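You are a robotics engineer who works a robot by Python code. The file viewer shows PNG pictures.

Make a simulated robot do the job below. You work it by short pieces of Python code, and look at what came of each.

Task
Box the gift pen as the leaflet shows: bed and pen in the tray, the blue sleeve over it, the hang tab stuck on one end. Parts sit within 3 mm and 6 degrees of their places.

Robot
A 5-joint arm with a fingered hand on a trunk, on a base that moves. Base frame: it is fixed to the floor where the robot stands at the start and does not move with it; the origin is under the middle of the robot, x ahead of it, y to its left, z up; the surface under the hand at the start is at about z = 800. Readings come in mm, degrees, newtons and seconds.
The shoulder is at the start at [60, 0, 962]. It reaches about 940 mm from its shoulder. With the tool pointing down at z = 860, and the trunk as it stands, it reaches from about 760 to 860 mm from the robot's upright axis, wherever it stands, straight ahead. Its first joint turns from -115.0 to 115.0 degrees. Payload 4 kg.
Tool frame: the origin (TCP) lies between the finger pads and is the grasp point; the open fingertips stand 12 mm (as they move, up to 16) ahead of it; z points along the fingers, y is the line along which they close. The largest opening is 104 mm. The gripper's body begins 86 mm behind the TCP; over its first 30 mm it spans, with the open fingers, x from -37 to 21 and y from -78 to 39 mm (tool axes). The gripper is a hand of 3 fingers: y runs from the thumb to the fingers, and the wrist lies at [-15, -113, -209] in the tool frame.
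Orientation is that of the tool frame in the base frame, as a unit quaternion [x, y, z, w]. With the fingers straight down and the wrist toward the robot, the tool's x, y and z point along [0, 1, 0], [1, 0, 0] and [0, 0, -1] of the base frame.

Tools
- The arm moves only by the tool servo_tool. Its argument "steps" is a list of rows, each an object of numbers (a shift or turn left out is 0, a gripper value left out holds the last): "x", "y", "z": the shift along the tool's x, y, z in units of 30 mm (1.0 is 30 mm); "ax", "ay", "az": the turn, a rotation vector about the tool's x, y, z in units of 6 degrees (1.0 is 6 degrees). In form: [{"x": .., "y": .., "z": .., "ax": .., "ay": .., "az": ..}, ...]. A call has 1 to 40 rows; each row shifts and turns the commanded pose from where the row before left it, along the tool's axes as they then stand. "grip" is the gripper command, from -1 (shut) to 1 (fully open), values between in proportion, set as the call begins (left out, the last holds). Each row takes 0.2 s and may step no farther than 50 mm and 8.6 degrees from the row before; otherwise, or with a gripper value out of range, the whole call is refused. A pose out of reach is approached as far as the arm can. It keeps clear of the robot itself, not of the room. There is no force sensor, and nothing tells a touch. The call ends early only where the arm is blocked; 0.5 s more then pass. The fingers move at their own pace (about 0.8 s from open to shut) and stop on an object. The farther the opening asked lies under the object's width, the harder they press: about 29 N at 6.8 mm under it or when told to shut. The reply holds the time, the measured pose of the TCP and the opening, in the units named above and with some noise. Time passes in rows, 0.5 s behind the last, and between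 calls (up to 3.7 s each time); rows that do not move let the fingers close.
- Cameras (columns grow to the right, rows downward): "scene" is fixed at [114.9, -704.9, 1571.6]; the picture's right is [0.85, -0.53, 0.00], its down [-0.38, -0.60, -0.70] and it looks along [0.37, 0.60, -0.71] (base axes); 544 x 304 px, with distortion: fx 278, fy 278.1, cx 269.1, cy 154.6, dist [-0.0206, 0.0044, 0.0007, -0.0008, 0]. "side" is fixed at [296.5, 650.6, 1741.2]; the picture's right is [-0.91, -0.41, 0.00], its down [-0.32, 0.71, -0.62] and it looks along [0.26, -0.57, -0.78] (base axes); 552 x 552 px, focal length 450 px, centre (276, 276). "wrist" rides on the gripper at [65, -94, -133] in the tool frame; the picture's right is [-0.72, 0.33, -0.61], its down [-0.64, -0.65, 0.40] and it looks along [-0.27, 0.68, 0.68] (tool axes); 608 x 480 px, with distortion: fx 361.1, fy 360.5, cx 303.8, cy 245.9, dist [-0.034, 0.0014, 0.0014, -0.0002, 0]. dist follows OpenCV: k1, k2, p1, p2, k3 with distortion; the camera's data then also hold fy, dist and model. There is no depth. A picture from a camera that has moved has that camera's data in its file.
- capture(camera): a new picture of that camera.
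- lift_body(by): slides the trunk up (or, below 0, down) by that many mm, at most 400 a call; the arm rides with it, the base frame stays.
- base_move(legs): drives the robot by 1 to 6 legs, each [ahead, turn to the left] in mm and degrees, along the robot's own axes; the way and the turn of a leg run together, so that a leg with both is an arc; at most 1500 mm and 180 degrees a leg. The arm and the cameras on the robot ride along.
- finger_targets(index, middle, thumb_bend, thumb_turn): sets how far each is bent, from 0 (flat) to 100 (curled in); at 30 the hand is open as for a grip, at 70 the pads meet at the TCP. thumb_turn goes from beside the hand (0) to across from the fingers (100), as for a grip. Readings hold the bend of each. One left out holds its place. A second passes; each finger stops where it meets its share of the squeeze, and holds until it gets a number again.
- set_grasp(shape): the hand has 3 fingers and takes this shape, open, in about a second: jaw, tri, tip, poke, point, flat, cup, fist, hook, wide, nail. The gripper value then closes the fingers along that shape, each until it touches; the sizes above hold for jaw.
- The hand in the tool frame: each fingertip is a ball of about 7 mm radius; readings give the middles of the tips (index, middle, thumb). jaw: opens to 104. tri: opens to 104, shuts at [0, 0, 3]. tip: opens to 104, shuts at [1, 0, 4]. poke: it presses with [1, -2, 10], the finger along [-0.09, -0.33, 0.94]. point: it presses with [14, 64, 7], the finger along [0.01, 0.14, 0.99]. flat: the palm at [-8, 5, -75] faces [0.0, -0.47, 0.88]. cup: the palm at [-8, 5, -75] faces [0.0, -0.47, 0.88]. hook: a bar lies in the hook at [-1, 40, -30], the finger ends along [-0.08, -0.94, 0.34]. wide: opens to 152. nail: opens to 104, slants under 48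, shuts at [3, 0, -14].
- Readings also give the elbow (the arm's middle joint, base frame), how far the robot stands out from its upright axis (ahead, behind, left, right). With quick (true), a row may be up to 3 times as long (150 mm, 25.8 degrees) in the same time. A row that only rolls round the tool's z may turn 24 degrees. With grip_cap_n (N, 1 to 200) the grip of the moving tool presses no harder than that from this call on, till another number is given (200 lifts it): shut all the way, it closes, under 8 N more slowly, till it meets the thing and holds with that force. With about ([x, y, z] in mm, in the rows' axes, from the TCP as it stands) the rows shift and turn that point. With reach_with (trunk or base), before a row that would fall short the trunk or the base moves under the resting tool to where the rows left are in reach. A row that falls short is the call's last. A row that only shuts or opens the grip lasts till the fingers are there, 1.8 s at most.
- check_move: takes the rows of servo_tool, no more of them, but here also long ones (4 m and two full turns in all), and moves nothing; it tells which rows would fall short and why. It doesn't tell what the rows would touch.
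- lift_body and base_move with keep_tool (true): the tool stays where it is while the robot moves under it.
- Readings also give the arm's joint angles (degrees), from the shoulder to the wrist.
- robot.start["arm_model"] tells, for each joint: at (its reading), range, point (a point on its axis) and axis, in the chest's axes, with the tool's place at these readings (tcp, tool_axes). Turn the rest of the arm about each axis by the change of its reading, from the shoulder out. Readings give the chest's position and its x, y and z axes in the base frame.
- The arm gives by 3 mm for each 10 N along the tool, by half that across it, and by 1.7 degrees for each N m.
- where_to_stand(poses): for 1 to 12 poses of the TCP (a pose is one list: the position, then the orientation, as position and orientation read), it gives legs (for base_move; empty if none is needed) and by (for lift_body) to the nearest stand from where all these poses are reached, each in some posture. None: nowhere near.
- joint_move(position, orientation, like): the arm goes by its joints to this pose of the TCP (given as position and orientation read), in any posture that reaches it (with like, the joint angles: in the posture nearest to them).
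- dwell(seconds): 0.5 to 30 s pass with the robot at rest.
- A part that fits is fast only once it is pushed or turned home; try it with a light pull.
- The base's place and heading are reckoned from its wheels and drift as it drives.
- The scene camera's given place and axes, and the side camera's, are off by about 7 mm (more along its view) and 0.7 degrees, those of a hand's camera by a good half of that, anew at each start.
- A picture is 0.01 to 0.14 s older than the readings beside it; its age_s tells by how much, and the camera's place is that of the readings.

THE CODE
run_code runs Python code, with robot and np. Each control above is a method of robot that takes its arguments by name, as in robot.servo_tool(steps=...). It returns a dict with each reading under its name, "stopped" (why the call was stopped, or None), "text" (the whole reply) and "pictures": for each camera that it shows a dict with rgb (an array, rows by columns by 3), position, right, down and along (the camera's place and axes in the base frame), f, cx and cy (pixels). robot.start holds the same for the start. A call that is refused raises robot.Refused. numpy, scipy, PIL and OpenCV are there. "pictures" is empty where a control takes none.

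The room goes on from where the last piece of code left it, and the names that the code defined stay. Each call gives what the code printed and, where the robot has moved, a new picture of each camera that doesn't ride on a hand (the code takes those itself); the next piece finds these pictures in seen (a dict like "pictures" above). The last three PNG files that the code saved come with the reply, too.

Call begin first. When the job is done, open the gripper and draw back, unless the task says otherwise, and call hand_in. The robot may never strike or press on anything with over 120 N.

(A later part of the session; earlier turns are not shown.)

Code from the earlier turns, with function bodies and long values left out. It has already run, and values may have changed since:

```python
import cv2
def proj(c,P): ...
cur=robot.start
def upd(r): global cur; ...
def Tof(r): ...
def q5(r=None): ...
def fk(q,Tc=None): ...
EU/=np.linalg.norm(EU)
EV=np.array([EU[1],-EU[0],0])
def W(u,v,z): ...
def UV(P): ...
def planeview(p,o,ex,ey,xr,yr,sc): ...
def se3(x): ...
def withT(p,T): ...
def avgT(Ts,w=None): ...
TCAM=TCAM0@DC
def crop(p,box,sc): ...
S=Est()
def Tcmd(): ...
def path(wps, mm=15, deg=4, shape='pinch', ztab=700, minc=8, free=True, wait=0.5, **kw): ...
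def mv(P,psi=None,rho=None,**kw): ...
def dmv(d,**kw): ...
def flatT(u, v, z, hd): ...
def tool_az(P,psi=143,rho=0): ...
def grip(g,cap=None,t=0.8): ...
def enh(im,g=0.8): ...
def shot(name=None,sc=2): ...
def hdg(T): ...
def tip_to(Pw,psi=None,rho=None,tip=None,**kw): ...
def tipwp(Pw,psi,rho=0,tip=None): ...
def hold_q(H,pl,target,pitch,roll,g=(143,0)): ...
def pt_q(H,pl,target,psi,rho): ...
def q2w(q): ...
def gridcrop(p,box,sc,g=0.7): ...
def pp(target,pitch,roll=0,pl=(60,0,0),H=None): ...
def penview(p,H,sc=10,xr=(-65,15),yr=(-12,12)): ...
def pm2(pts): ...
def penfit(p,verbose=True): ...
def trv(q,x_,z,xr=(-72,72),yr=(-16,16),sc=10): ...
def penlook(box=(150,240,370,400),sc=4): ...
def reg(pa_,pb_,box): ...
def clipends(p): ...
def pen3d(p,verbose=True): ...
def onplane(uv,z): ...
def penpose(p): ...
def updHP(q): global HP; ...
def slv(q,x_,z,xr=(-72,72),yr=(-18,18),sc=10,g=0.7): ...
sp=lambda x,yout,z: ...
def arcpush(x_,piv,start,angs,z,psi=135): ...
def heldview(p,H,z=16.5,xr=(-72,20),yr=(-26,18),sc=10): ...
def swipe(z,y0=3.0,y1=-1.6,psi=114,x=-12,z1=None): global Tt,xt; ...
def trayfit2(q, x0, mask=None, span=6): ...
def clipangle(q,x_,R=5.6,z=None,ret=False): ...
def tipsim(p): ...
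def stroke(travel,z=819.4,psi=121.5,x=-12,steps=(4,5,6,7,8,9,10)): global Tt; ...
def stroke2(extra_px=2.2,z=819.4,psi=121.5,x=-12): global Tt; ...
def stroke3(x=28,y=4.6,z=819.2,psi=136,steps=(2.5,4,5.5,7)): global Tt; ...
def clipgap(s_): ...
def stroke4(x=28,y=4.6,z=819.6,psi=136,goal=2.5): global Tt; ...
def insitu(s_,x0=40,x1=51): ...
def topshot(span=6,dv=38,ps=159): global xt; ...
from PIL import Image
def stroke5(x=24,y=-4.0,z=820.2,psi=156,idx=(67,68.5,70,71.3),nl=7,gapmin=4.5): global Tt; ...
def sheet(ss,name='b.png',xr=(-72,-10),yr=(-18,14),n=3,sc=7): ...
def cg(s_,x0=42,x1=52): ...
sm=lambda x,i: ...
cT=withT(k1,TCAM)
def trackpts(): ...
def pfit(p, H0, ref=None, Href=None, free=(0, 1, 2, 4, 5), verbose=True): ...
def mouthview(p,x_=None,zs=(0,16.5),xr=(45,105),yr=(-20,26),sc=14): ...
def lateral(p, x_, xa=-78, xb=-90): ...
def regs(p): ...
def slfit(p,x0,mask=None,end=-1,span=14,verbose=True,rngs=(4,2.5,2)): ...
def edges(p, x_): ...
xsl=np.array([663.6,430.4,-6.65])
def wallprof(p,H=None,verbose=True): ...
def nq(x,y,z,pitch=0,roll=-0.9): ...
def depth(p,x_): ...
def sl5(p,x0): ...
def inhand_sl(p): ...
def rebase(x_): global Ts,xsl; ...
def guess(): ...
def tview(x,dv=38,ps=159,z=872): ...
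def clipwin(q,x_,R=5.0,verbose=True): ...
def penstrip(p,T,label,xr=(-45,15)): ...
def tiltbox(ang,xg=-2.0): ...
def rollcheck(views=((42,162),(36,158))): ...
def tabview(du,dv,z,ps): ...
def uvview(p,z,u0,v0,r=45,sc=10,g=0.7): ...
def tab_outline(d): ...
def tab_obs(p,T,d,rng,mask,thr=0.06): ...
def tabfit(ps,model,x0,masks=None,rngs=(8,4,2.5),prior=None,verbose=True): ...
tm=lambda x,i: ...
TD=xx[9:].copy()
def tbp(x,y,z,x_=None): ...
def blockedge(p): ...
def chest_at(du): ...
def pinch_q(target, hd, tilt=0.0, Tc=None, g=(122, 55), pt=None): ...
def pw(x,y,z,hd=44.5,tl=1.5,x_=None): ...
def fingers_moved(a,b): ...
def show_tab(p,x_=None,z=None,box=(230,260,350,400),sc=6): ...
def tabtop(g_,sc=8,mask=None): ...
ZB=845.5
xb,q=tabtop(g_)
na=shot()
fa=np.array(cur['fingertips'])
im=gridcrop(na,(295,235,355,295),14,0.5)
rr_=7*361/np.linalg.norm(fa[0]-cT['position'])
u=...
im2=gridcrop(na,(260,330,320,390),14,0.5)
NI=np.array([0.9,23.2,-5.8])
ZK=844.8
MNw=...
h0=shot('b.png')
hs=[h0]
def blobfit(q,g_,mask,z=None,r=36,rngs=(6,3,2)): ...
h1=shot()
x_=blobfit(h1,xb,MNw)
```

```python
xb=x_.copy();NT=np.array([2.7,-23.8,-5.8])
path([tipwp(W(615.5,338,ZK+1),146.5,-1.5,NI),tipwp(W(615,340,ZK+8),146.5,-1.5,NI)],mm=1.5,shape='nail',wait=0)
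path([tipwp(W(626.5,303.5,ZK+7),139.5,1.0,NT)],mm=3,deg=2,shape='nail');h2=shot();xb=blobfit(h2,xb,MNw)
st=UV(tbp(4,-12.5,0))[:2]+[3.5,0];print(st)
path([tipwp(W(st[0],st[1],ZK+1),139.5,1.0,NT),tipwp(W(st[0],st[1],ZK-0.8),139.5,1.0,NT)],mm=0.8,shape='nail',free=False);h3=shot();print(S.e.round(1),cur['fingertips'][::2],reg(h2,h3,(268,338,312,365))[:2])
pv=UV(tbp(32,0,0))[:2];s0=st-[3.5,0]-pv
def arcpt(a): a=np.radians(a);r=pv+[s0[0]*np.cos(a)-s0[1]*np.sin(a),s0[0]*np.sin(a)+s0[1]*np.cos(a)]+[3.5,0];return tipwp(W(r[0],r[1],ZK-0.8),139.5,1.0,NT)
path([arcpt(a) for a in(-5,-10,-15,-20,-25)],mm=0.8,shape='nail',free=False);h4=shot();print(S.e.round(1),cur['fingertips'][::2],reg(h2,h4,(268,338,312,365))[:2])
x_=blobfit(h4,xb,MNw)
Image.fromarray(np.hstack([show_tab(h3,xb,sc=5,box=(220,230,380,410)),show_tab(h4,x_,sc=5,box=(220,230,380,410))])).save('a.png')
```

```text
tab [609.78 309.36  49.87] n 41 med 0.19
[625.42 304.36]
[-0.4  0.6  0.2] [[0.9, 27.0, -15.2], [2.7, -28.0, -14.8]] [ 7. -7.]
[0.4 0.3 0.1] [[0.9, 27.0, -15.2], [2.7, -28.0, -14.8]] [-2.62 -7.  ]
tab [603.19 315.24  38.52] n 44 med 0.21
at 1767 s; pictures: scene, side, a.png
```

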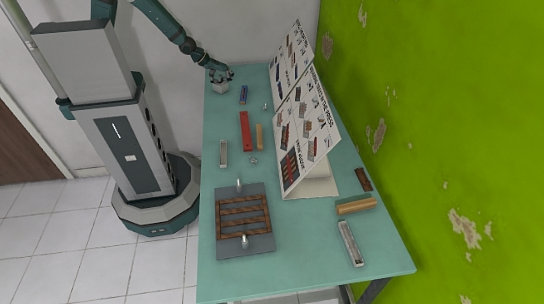

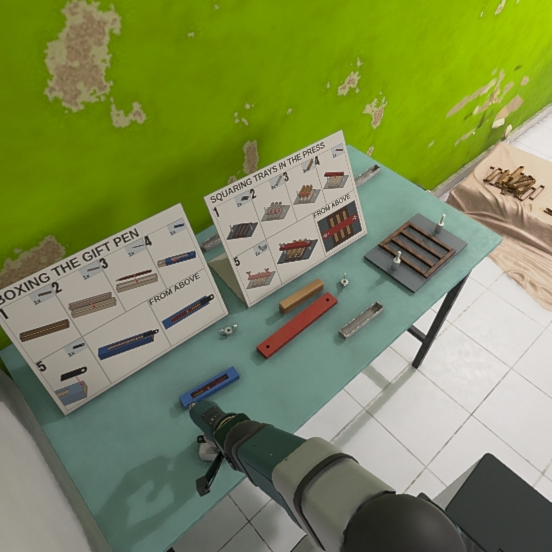

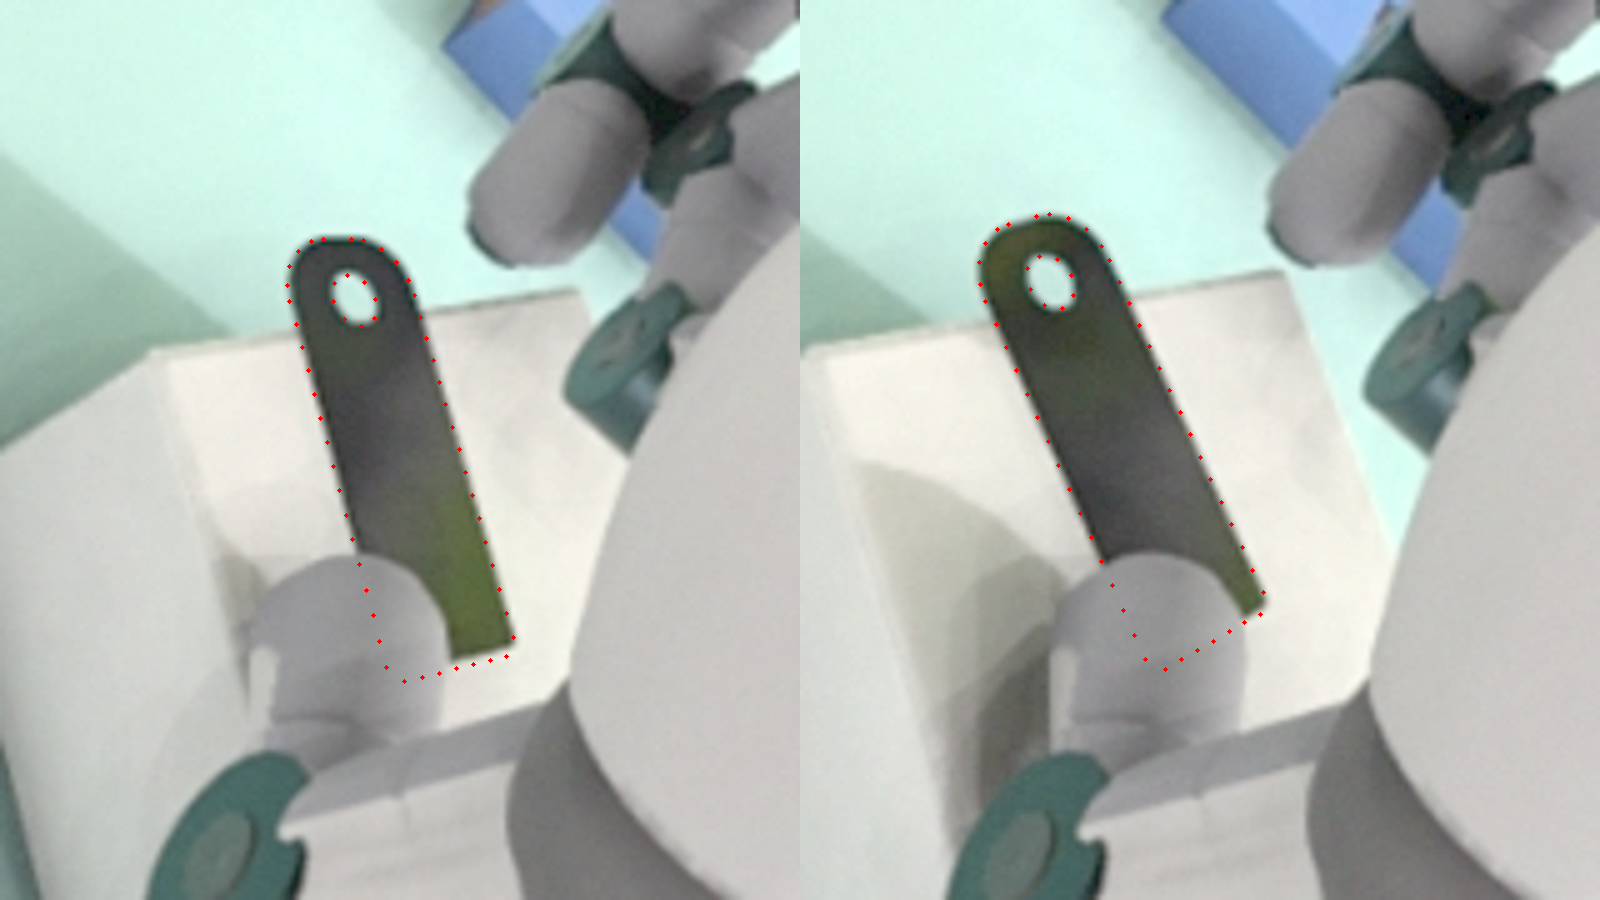

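```python
import inspect
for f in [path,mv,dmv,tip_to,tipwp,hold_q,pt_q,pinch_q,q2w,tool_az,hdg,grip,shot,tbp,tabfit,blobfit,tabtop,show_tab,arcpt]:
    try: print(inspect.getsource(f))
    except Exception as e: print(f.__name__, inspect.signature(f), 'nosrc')
print(cur(), x_, xsl)
```

```text
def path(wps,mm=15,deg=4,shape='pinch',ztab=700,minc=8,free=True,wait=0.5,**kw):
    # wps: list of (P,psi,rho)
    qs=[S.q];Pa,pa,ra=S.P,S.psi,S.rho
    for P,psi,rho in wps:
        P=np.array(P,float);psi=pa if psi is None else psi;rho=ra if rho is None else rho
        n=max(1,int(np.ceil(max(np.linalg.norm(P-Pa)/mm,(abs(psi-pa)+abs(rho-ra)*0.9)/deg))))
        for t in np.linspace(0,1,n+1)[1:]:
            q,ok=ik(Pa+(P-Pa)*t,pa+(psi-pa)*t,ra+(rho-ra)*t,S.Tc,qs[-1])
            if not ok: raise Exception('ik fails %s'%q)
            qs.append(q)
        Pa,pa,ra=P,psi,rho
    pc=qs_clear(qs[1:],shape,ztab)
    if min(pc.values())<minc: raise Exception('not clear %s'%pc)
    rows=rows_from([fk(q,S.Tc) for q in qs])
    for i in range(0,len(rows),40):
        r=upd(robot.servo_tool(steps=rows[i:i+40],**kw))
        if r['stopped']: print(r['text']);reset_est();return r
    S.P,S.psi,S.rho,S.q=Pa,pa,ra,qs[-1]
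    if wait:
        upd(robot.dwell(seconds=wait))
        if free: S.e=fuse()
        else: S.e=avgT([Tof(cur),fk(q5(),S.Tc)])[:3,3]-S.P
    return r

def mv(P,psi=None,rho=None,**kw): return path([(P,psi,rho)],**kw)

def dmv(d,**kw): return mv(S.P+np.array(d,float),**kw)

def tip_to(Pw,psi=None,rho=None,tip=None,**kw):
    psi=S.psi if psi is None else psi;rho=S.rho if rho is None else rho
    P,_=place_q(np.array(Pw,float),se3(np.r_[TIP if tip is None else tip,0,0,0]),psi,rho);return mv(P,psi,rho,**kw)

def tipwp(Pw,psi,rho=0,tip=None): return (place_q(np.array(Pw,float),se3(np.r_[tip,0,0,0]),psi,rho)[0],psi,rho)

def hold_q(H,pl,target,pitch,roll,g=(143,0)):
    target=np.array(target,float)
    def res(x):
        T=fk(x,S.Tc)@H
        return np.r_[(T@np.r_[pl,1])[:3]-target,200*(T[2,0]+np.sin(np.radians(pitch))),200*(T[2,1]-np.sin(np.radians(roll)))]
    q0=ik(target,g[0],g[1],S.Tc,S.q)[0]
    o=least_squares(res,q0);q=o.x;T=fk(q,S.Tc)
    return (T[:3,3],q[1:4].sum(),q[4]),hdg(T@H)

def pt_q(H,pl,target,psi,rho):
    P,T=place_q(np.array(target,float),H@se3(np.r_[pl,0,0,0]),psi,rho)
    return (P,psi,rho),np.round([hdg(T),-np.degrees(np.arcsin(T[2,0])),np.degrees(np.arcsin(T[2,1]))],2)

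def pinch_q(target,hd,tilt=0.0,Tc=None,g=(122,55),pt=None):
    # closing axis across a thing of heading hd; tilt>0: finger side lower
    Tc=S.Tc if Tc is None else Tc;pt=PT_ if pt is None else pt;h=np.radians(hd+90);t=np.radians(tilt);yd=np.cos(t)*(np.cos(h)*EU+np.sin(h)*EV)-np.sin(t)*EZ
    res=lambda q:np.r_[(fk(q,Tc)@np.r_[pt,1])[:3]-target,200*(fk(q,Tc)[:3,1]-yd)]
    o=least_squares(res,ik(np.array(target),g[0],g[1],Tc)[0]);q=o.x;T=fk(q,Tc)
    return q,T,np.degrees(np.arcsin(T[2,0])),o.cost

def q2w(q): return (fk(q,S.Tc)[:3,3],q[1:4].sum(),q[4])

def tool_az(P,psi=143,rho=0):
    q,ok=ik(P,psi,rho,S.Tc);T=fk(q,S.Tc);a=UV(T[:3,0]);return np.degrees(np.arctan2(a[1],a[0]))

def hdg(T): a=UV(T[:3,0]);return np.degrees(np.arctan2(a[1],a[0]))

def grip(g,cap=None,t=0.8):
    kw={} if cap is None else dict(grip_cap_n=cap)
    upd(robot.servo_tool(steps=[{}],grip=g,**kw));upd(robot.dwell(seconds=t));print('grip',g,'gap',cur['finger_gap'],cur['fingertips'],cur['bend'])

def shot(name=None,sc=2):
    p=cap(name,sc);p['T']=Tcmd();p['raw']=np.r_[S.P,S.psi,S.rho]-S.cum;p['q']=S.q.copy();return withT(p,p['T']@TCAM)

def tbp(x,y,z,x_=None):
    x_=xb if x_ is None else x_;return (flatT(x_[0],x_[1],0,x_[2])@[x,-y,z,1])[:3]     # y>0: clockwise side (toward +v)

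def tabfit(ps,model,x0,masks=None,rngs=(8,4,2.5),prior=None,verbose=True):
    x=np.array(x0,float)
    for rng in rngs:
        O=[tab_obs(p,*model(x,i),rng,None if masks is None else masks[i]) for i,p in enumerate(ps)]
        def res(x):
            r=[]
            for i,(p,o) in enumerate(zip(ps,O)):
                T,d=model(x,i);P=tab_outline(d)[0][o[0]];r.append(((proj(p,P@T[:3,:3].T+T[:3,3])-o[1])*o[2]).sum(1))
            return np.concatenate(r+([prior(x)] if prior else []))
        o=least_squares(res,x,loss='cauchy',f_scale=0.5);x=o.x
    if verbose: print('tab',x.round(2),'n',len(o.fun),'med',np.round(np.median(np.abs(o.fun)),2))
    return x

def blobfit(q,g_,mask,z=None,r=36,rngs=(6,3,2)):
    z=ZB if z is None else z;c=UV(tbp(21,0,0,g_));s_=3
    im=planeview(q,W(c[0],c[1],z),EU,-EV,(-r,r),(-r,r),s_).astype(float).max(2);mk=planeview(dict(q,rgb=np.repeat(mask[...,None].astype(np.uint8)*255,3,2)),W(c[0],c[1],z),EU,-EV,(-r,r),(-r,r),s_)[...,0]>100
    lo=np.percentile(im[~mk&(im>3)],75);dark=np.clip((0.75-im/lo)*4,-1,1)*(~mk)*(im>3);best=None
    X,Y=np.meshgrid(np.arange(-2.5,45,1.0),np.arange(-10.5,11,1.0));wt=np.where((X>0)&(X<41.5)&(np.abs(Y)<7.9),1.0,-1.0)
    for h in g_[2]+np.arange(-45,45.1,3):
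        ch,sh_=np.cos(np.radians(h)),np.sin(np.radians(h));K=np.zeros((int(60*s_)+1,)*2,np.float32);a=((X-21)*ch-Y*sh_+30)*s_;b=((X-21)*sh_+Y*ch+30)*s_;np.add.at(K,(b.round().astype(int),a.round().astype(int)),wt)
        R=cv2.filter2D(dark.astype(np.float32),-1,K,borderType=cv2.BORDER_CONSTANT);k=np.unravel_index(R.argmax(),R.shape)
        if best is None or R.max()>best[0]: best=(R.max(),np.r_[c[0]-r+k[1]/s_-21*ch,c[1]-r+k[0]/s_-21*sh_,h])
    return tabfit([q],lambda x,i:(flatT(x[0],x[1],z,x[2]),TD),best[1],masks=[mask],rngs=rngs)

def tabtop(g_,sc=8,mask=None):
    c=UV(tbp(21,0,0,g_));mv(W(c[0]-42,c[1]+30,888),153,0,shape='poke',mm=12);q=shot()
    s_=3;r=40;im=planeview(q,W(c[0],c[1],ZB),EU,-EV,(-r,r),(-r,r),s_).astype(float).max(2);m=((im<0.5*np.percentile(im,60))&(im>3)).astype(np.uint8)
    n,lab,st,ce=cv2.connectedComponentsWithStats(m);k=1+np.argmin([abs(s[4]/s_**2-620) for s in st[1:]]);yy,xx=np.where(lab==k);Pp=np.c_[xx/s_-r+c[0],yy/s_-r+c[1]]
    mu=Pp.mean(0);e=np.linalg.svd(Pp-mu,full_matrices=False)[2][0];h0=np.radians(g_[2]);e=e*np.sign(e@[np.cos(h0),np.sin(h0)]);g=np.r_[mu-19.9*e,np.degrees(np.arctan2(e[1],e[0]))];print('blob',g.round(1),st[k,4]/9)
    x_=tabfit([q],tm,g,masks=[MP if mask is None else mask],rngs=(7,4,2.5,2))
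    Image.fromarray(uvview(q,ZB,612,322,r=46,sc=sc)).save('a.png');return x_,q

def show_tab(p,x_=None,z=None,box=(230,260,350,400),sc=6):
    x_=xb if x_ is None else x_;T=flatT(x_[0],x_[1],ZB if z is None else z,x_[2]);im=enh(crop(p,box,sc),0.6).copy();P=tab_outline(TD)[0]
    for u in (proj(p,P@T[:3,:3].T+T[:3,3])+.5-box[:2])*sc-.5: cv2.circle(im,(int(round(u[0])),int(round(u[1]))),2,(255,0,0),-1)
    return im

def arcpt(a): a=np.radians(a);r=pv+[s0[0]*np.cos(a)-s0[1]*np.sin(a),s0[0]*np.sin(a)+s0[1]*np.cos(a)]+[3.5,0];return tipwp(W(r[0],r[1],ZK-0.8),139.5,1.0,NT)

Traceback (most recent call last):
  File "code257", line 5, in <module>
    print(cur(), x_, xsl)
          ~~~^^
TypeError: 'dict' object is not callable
at 1767 s; pictures: none, as the robot has not moved
```

```python
print(x_, xsl, S.P, S.psi,S.rho, UV(S.P), pv, s0)
print({k:cur[k] for k in cur if k not in ('text','pictures')})
p=shot('a.png')
Image.fromarray(show_tab(p,x_,box=(200,220,400,400),sc=5)).save('b.png')
print(TD)
```

```text
[603.19 315.24  38.52] [543.08 428.15   9.46] [551.2  423.48 839.63] 139.5 1.0 [609.29 334.55 839.63] [630.4  333.83] [ -8.49 -29.47]
{'stopped': None, 't': 1766.9, 'position': [551.8, 424.7, 839.5], 'orientation': [0.858, 0.513, 0.021, 0.022], 'finger_gap': 39.9, 'shape': 'nail', 'bend': [65.0, 93.0, 43.0, 100.0], 'fingertips': [[0.9, 27.0, -15.2], [-9.6, -4.0, -46.8], [2.7, -28.0, -14.8]], 'joint angles': [95.3, 16.3, 0.0, 129.8, 0.0, -6.5, 1.1], 'elbow': [232.6, 573.5, 1315.0], 'trunk travel left (down, up)': [-513.0, 477.0], 'robot x, y, heading': [88.8, 578.8, 68.1], 'stands out': [286.0, 286.0, 326.0, 550.0], 'chest position': [90.0, 576.3, 1000.2], 'chest axes': [[0.3751, 0.927, 0.0], [-0.927, 0.3751, 0.0], [0.0, 0.0, 1.0]]}
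[41.81 15.9   6.2  35.39  2.65]
at 1767 s; pictures: a.png, b.png
```

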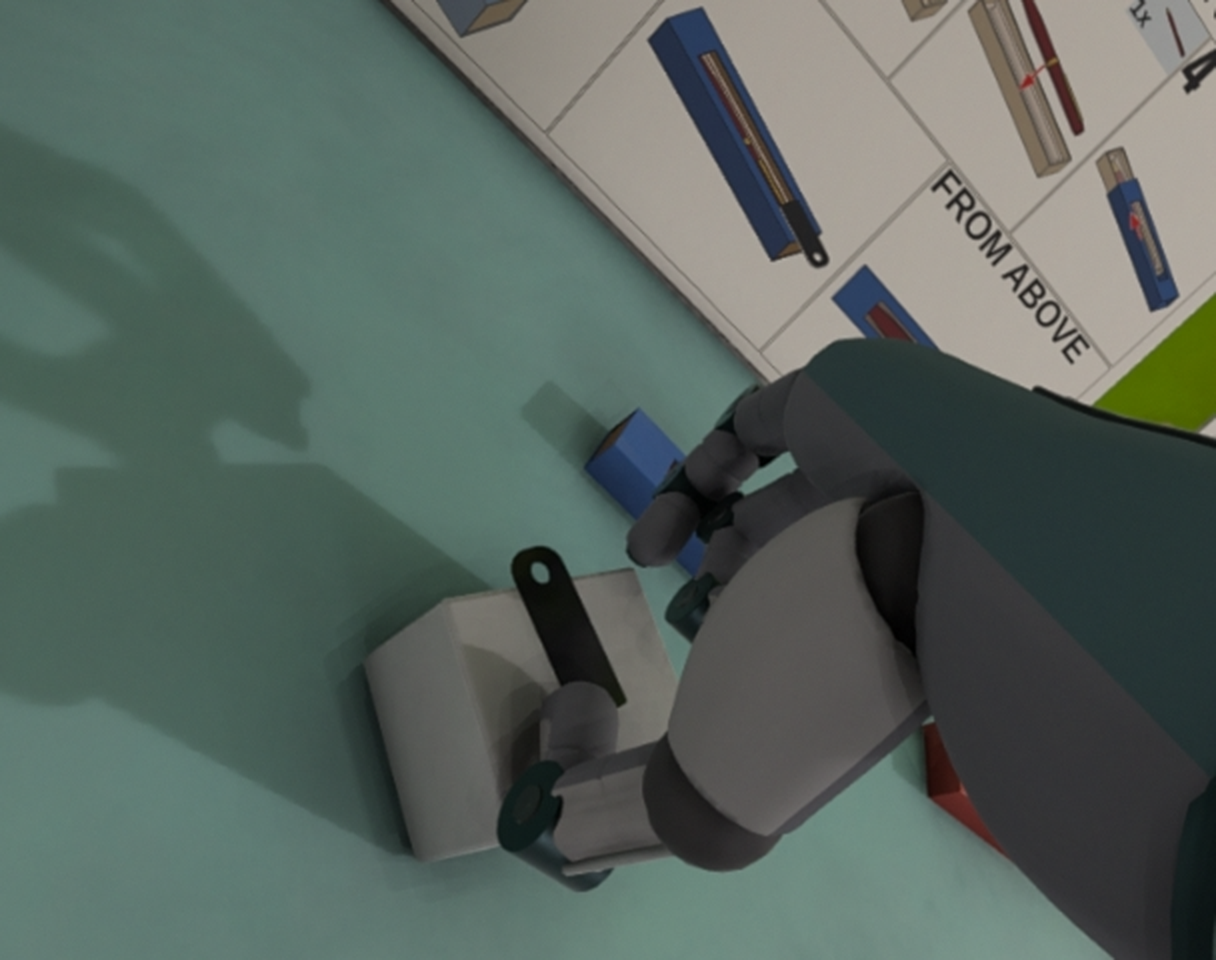

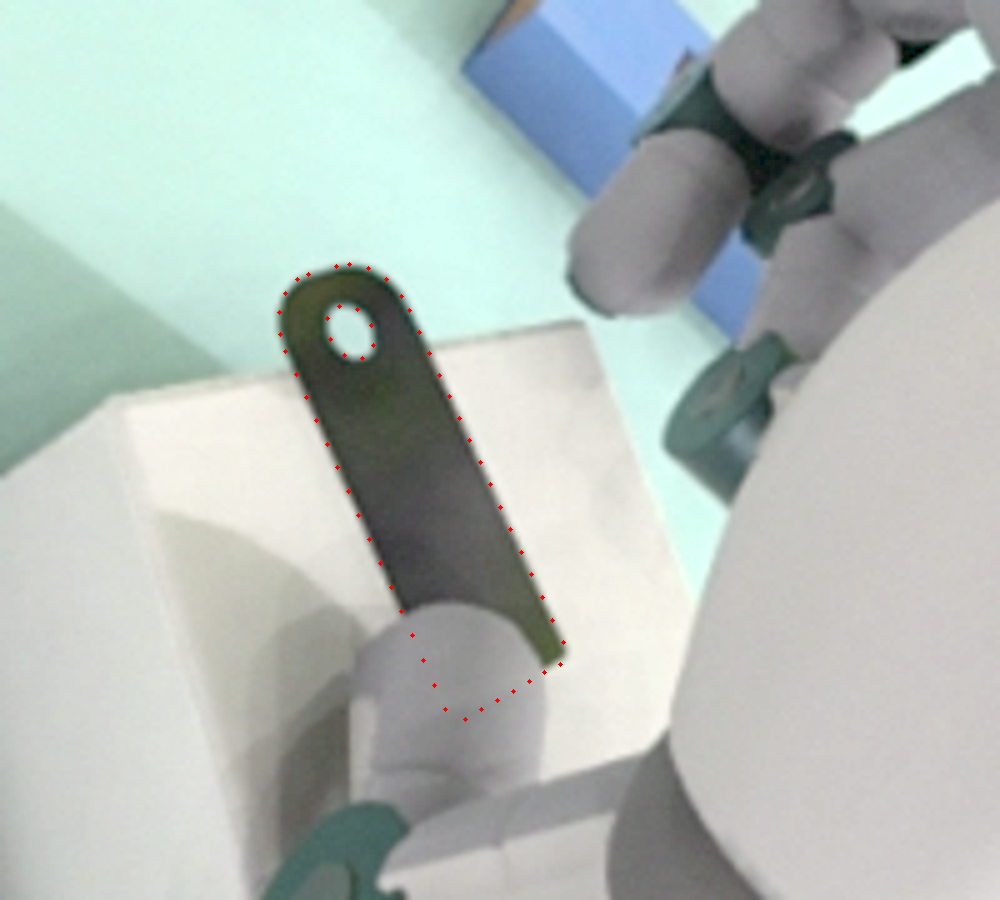

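```python
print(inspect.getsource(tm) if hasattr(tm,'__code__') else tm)
Tn=Tcmd();nt=UV((Tn@np.r_[NT,1])[:3]);print('thumb nail',nt, 'in tab',np.linalg.inv(flatT(x_[0],x_[1],0,x_[2]))@(Tn@np.r_[NT,1]))
print(UV(tbp(31,0,0,x_)),UV(tbp(3,-8,0,x_)),UV(tbp(3,8,0,x_)))
for a in (-25,-30,-35,-40,-45,-50):
    w=arcpt(a);print(a,UV(w[0]))
```

```text
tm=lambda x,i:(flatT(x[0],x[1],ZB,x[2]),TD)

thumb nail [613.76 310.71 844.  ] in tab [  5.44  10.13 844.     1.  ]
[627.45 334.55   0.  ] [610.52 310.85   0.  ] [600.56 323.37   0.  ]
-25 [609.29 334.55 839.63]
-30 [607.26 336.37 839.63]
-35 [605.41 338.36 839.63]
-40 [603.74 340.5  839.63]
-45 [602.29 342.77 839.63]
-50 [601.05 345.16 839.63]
at 1767 s; pictures: none, as the robot has not moved
```

```python
path([arcpt(a) for a in (-28,-31,-34,-37,-40,-42)],mm=1.2,shape='pinch',free=False)
p=shot();x_=blobfit(p,np.r_[599.5,322,25],MNw)
Image.fromarray(show_tab(p,x_,box=(200,220,400,400),sc=5)).save('b.png')
Tn=Tcmd();print(np.linalg.inv(flatT(x_[0],x_[1],0,x_[2]))@(Tn@np.r_[NT,1]),cur['fingertips'])
```

```text
tab [602.97 316.6   39.02] n 42 med 0.22
[  4.45   2.31 844.     1.  ] [[0.9, 27.0, -15.2], [-9.6, -4.0, -46.8], [1.8, -26.9, -14.5]]
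at 1770 s; pictures: scene, side, b.png
```

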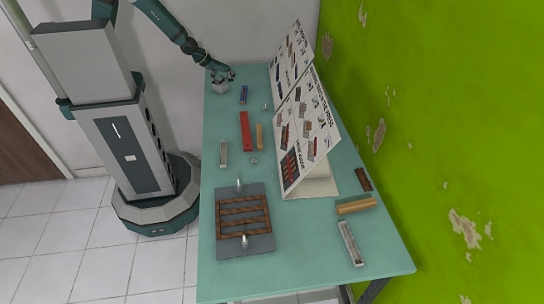

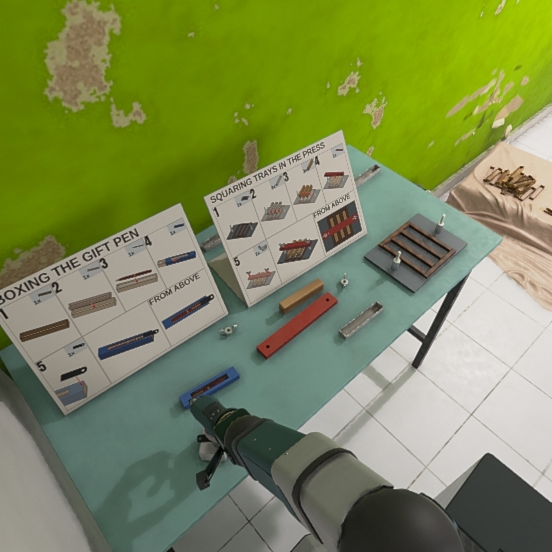

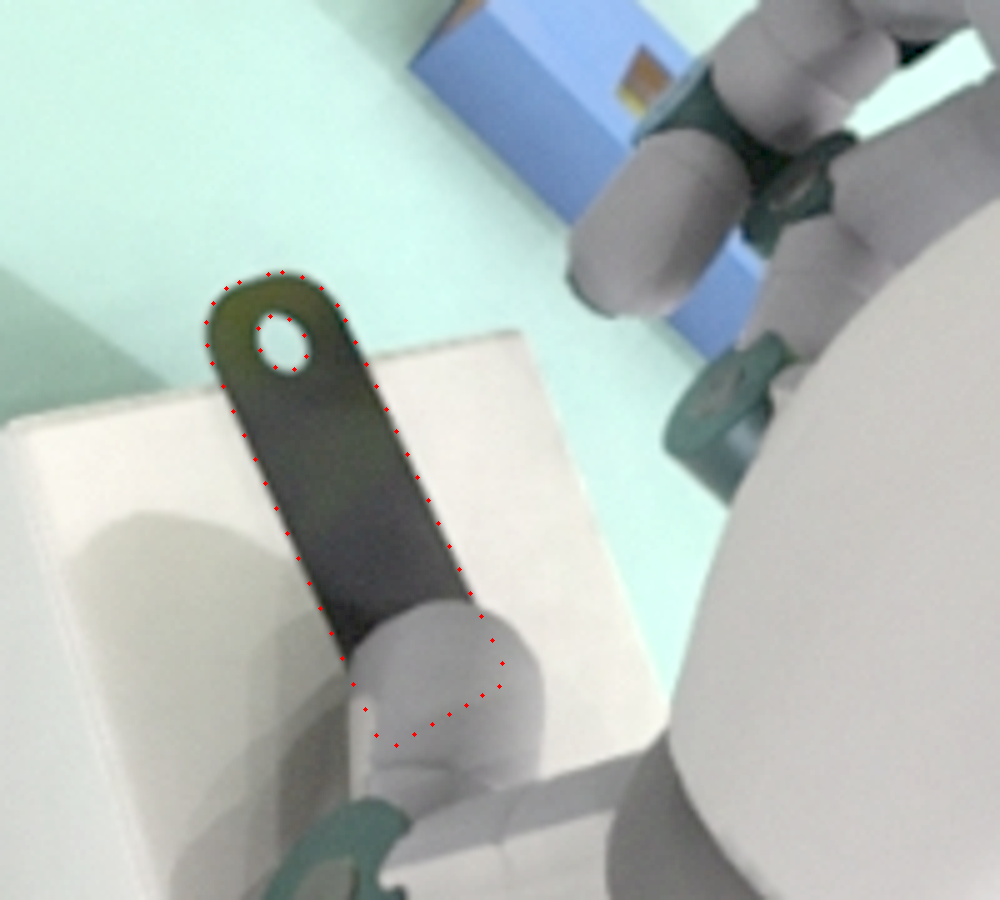

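```python
def mark(p,pts,im,box,sc,col=(255,255,0)):
    for u in (proj(p,np.array(pts))+.5-box[:2])*sc-.5: cv2.circle(im,(int(round(u[0])),int(round(u[1]))),4,col,-1)
    return im
print(S.e,cur['position'],S.P)
dmv([0,0,5],mm=1.5)
p=shot();x_=blobfit(p,x_,MNw)
bx=(200,220,400,400);im=show_tab(p,x_,box=bx,sc=5);Tn=p['T']
mark(p,[(Tn@np.r_[v,1])[:3] for v in (NT,NI,cur['fingertips'][0],cur['fingertips'][2])],im,bx,5)
Image.fromarray(im).save('b.png');print(cur['fingertips'],S.e)
```

```text
[-0.14  0.08  0.66] [555.0, 416.0, 840.5] [555.   415.09 839.63]
tab [602.32 316.4   38.91] n 44 med 0.21
[[0.9, 27.0, -15.2], [-9.6, -4.0, -46.8], [1.7, -26.3, -15.6]] [1.16 0.2  0.39]
at 1771 s; pictures: scene, side, b.png
```

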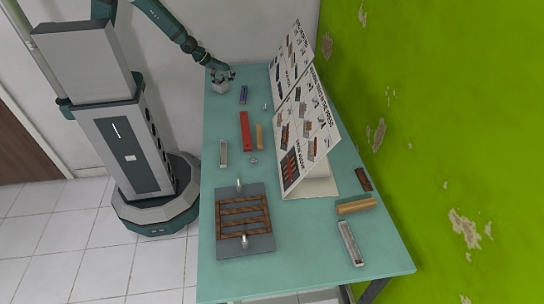

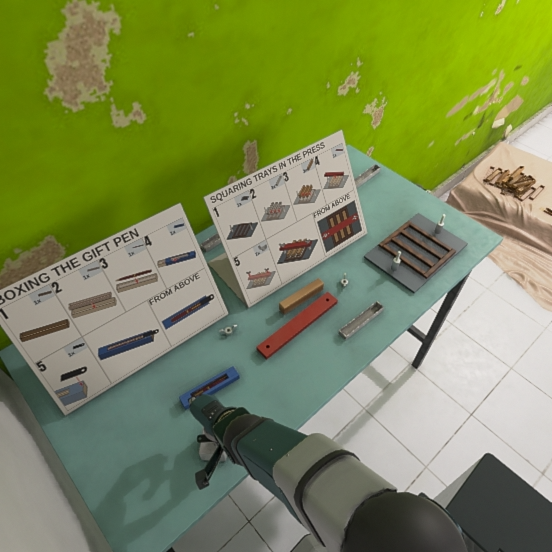

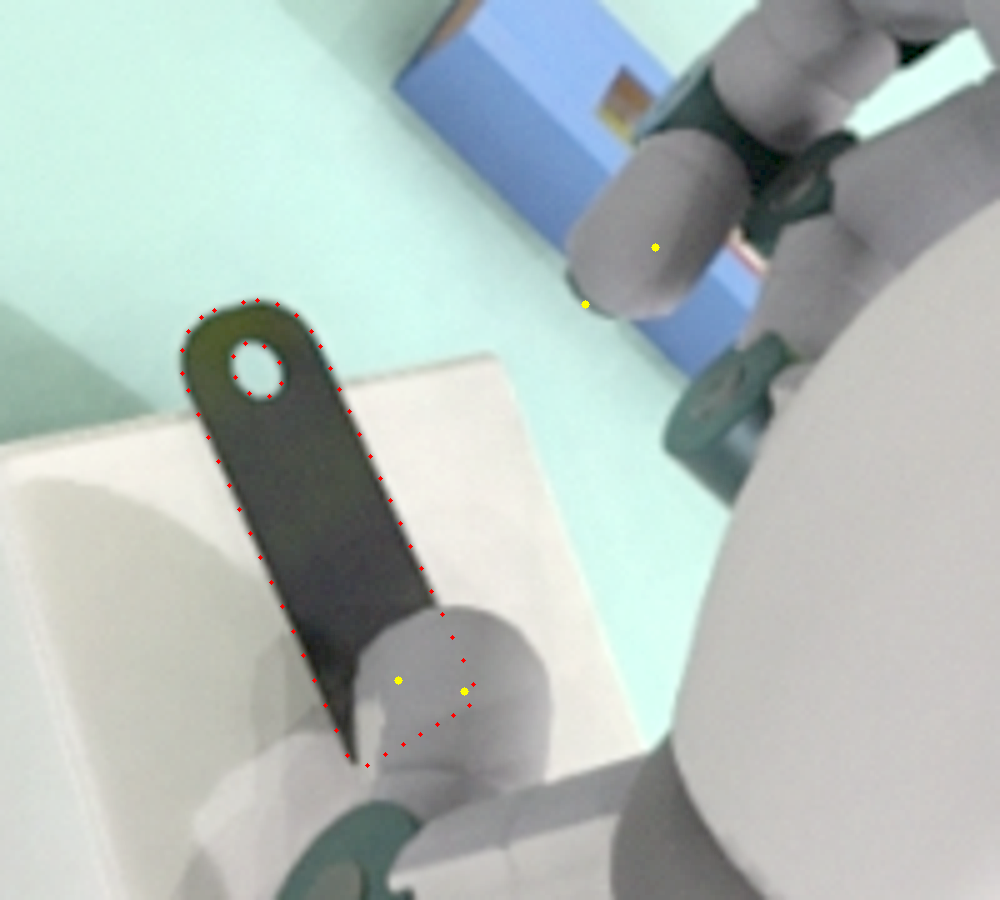

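```python
NT=np.array([1.9,-22.8,-6.0])
def tw(u,v,z,psi=139.5,rho=1.0): return tipwp(W(u,v,z),psi,rho,NT)
path([tw(615,307,ZK+4)],mm=4)
for z in (1,0,-1,-2,-2.7):
    path([tw(615,307,ZK+z)],mm=1,free=False)
    zz=[]
    for k in range(3): upd(robot.dwell(seconds=0.5));zz.append((avgT([Tof(cur),fk(q5(),S.Tc)])@np.r_[NT,1])[2])
    print(z,np.round(np.mean(zz)-ZK,2),cur['fingertips'][2])
p=shot();x_=blobfit(p,x_,MNw)
bx=(200,220,400,400);im=show_tab(p,x_,box=bx,sc=5);Tn=p['T']
mark(p,[(Tn@np.r_[v,1])[:3] for v in (NT,NI)],im,bx,5)
Image.fromarray(im).save('b.png')
```

```text
1 1.11 [1.7, -26.3, -15.6]
0 1.39 [1.7, -26.3, -15.6]
-1 0.14 [1.7, -26.3, -15.6]
-2 -0.64 [1.0, -27.9, -14.5]
-2.7 -0.86 [3.3, -28.1, -14.8]
tab [603.55 314.42  38.35] n 48 med 0.14
at 1787 s; pictures: scene, side, b.png
```

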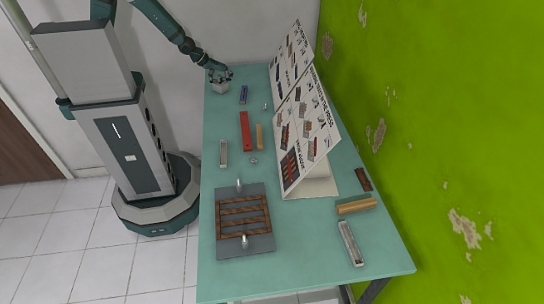

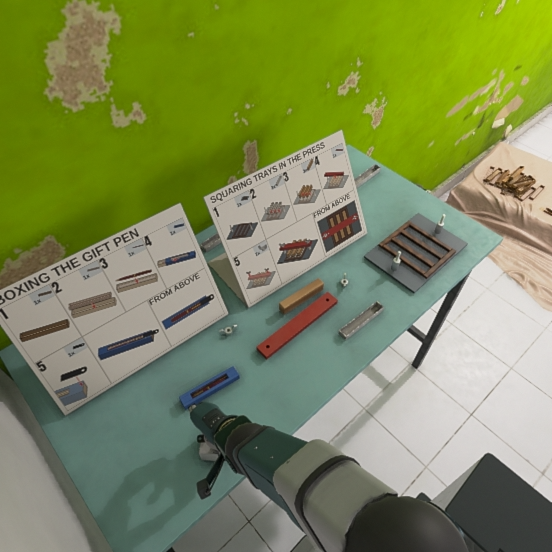

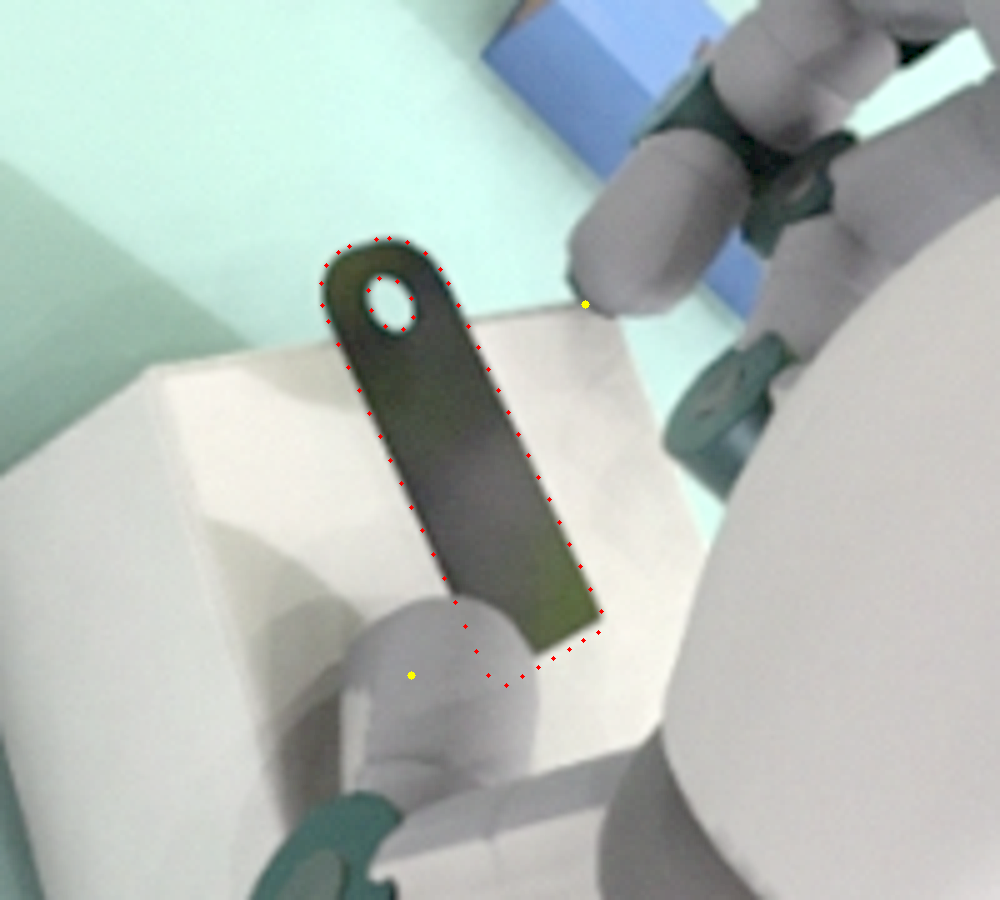

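```python
def shotm():
    p=shot();Tm=avgT([Tof(cur),fk(q5(),S.Tc)]);T=p['T'].copy();T[:3,3]=Tm[:3,3];p['T']=T;return withT(p,T@TCAM)
def look(g,mask=None,bx=(200,220,400,400),m=True):
    p=shotm() if m else shot();x_=blobfit(p,g,MNw if mask is None else mask)
    im=show_tab(p,x_,box=bx,sc=5);Tn=p['T'];mark(p,[(Tn@np.r_[v,1])[:3] for v in (NT,NI)],im,bx,5);Image.fromarray(im).save('b.png');print(cur['fingertips']);return x_,p
path([tw(613.5,311,ZK-2.4),tw(611,316,ZK-2.4),tw(609.5,319,ZK-2.4)],mm=1.2,free=False)
x_,p=look(np.r_[600,320,28])
```

```text
tab [595.23 329.32  27.75] n 42 med 0.41
[[0.9, 27.0, -15.2], [-9.6, -4.0, -46.8], [0.9, -24.0, -16.7]]
at 1791 s; pictures: scene, side, b.png
```

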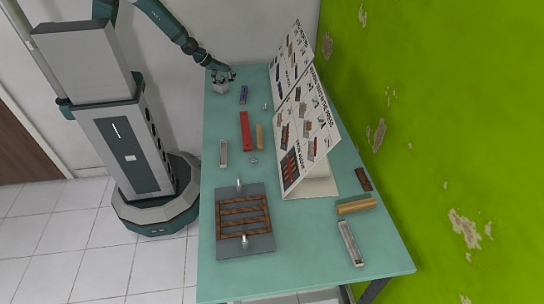

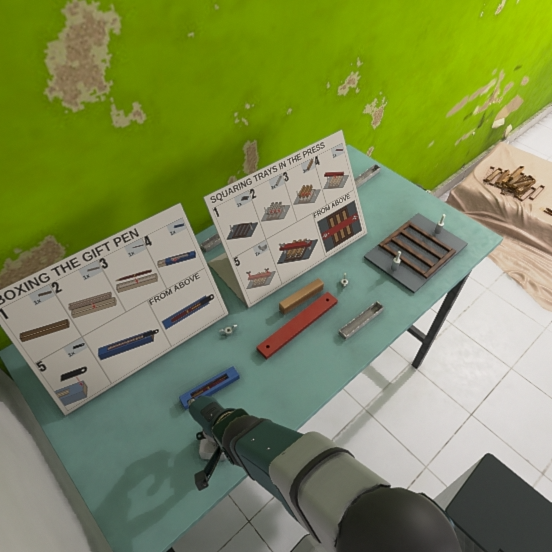

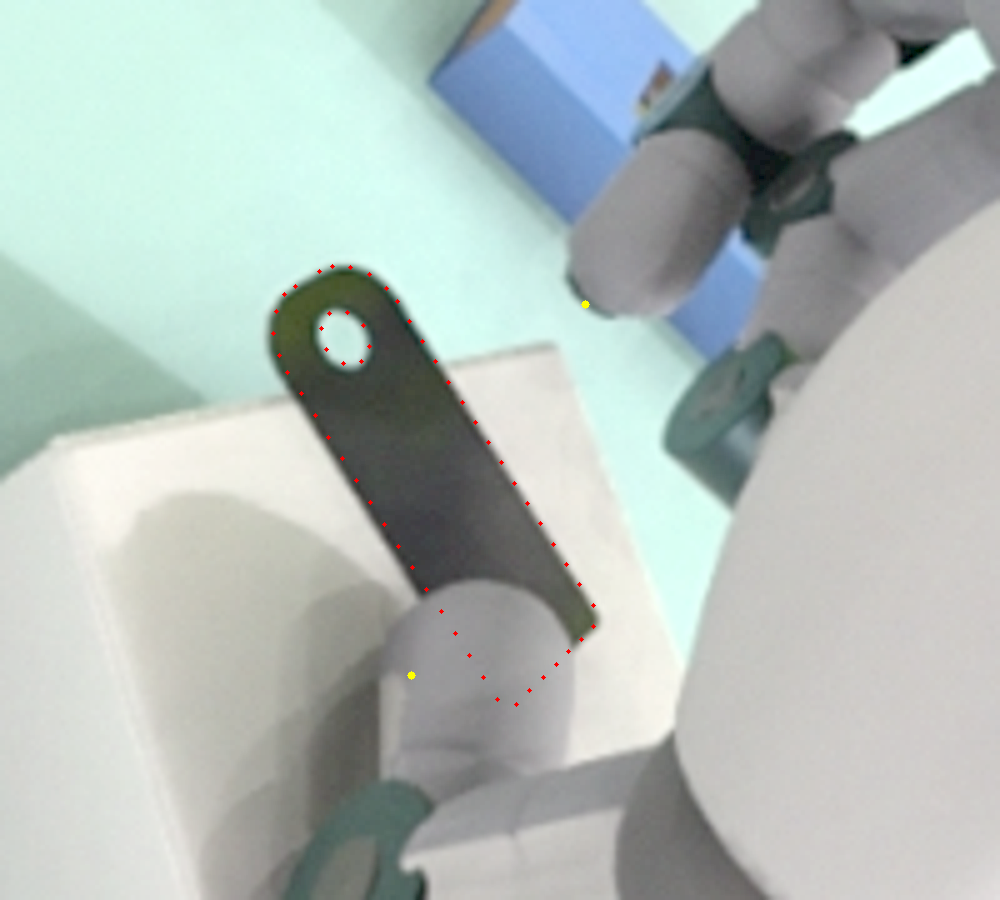

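```python
def tm6(x,i): return (flatT(x[0],x[1],x[3],x[2])@se3(np.r_[0,0,0,np.radians(x[4]),np.radians(x[5]),0]),TD)
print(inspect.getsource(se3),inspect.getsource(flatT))
for rl in (0,10,-10):
    x6=tabfit([p],tm6,np.r_[x_[:3],ZB+1,rl,0],masks=[MNw],rngs=(4,2.5,2),prior=lambda x:np.array([0.05*(x[3]-ZB-1)]))
    T=tm6(x6,0)[0];print([UV((T@[a,b,0,1])[:3]).round(1) for a,b in ((0,8),(0,-8),(30,8),(30,-8))])
print(UV(p['T'][:3,3]),UV(S.P))
```

```text
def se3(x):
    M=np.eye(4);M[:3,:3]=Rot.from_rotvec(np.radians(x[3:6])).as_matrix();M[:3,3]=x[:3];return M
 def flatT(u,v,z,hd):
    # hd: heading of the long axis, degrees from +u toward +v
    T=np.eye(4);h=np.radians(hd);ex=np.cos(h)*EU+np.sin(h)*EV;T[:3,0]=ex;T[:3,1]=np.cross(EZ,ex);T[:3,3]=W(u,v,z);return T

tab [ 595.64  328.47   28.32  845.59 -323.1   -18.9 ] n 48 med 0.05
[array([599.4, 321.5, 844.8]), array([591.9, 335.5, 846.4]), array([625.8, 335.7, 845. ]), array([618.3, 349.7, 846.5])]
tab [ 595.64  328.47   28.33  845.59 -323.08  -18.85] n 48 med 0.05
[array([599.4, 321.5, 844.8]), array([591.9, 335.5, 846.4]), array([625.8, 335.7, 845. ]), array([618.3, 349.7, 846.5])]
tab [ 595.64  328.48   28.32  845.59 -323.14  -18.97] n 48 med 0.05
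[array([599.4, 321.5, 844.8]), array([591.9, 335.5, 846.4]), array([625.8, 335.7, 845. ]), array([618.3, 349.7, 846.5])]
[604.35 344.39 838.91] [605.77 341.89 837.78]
at 1791 s; pictures: none, as the robot has not moved
```

```python
def tm6(x,i): return (flatT(x[0],x[1],x[3],x[2])@se3(np.r_[0,0,0,x[4],x[5],0]),TD)
path([tw(610,318,ZK),tw(610.5,317,ZK+5)],mm=1.2)
x_,p=look(x_,m=False)
x6=tabfit([p],tm6,np.r_[x_[:3],ZB,0,0],masks=[MNw],rngs=(4,2.5,2),prior=lambda x:np.array([0.05*(x[3]-ZB)]))
```

```text
tab [595.76 327.27  27.1 ] n 47 med 0.39
[[0.9, 27.0, -15.2], [-9.6, -4.0, -46.8], [0.9, -28.0, -15.0]]
tab [595.72 327.36  28.7  844.56  -5.3    0.32] n 47 med 0.08
at 1793 s; pictures: scene, side, b.png
```

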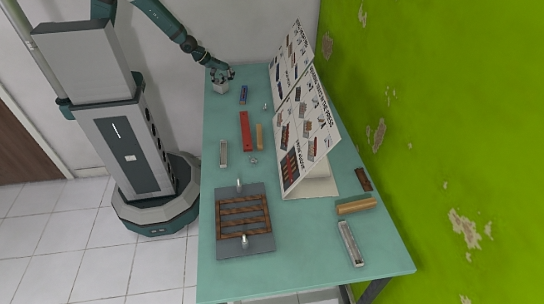

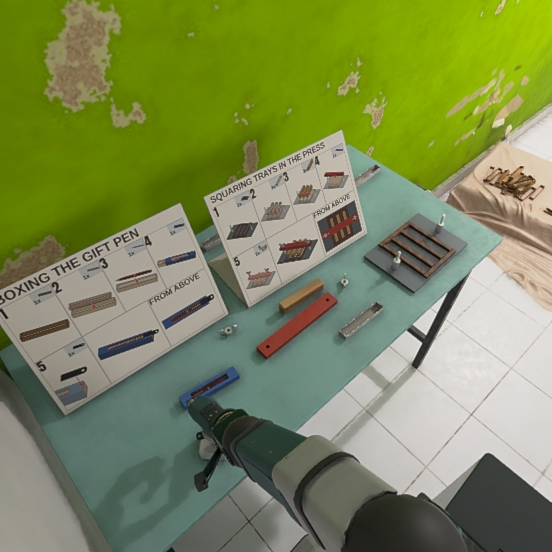

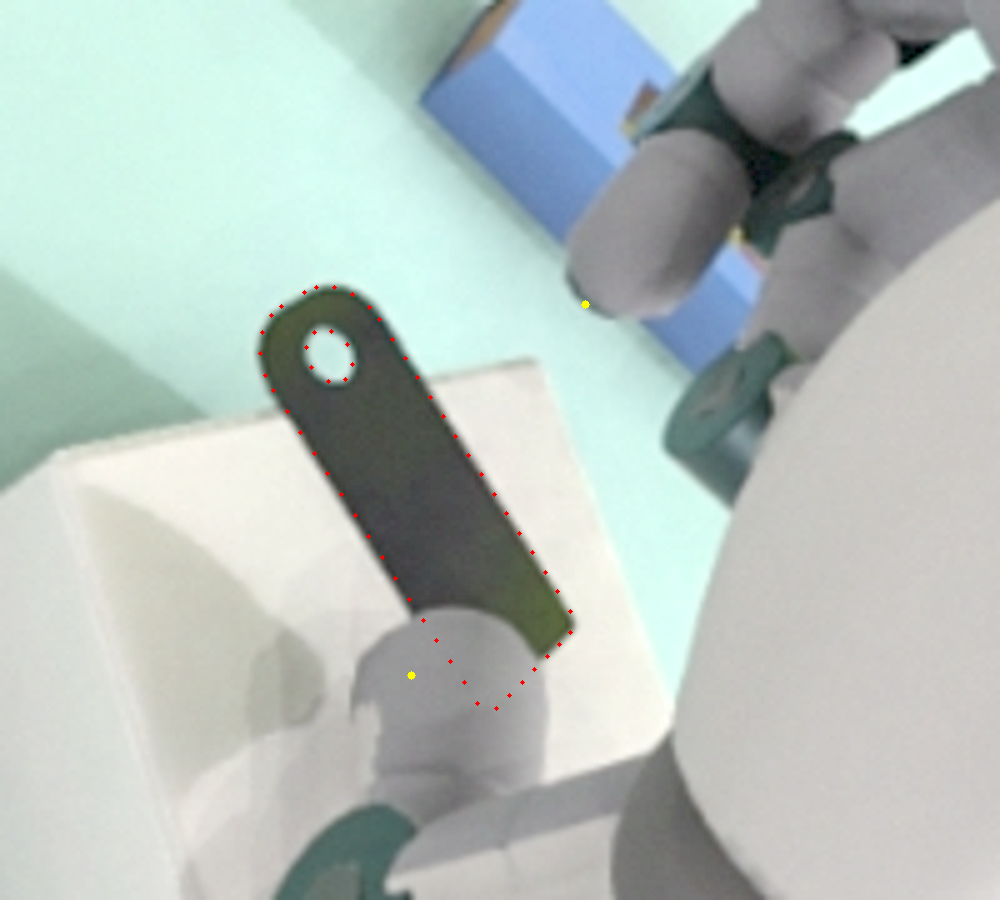

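```python
dmv([0,0,15],mm=4)
c=UV(tbp(21,0,0,x_));ps=[];ims=[]
for du,dv,z,psi in ((-42,30,888,153),(-60,50,880,160),(-30,0,868,143)):
    mv(W(c[0]+du,c[1]+dv,z),psi,0,mm=12);q=shot();ps.append(q)
    uv=proj(q,tbp(21,0,ZB,x_)[None])[0].astype(int);bx=(uv[0]-70,uv[1]-70,uv[0]+70,uv[1]+70)
    xx=blobfit(q,x_,MNw);x6=tabfit([q],tm6,np.r_[xx[:3],ZB,0,0],masks=[MNw],rngs=(4,2.5,2),prior=lambda x:np.array([0.05*(x[3]-ZB)]))
    ims.append(enh(crop(q,bx,5),0.6))
Image.fromarray(np.hstack(ims)).save('a.png')
```

```text
tab [596.11 327.18  28.59] n 57 med 0.19
tab [596.22 327.06  28.65 846.25  -2.25   0.43] n 58 med 0.04
tab [596.42 326.71  28.42] n 53 med 0.11
tab [596.61 326.8   28.38 847.4   -6.41   0.84] n 54 med 0.07
tab [596.73 326.01  28.87] n 57 med 0.32
tab [596.59 326.24  28.4  845.6   -4.71  -0.1 ] n 58 med 0.07
at 1800 s; pictures: scene, side
```

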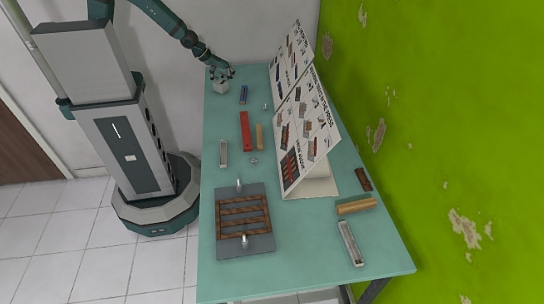

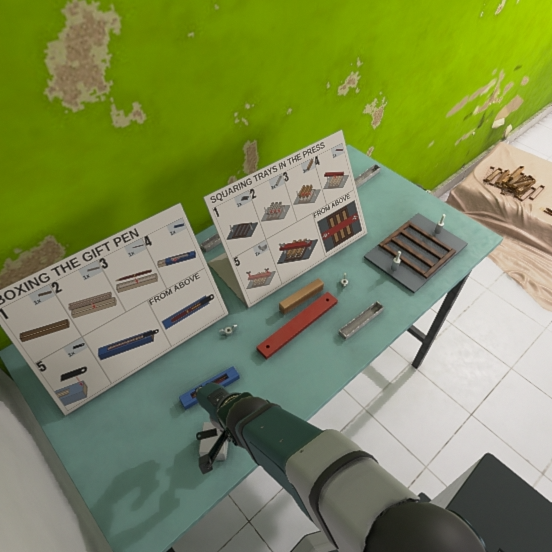

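```python
Image.fromarray(np.hstack(ims)).resize((1500,500)).save('a.png')
Image.fromarray(uvview(ps[1],ZB,612,325,r=46,sc=10)).save('b.png')
```

```text
at 1800 s; pictures: a.png, b.png
```

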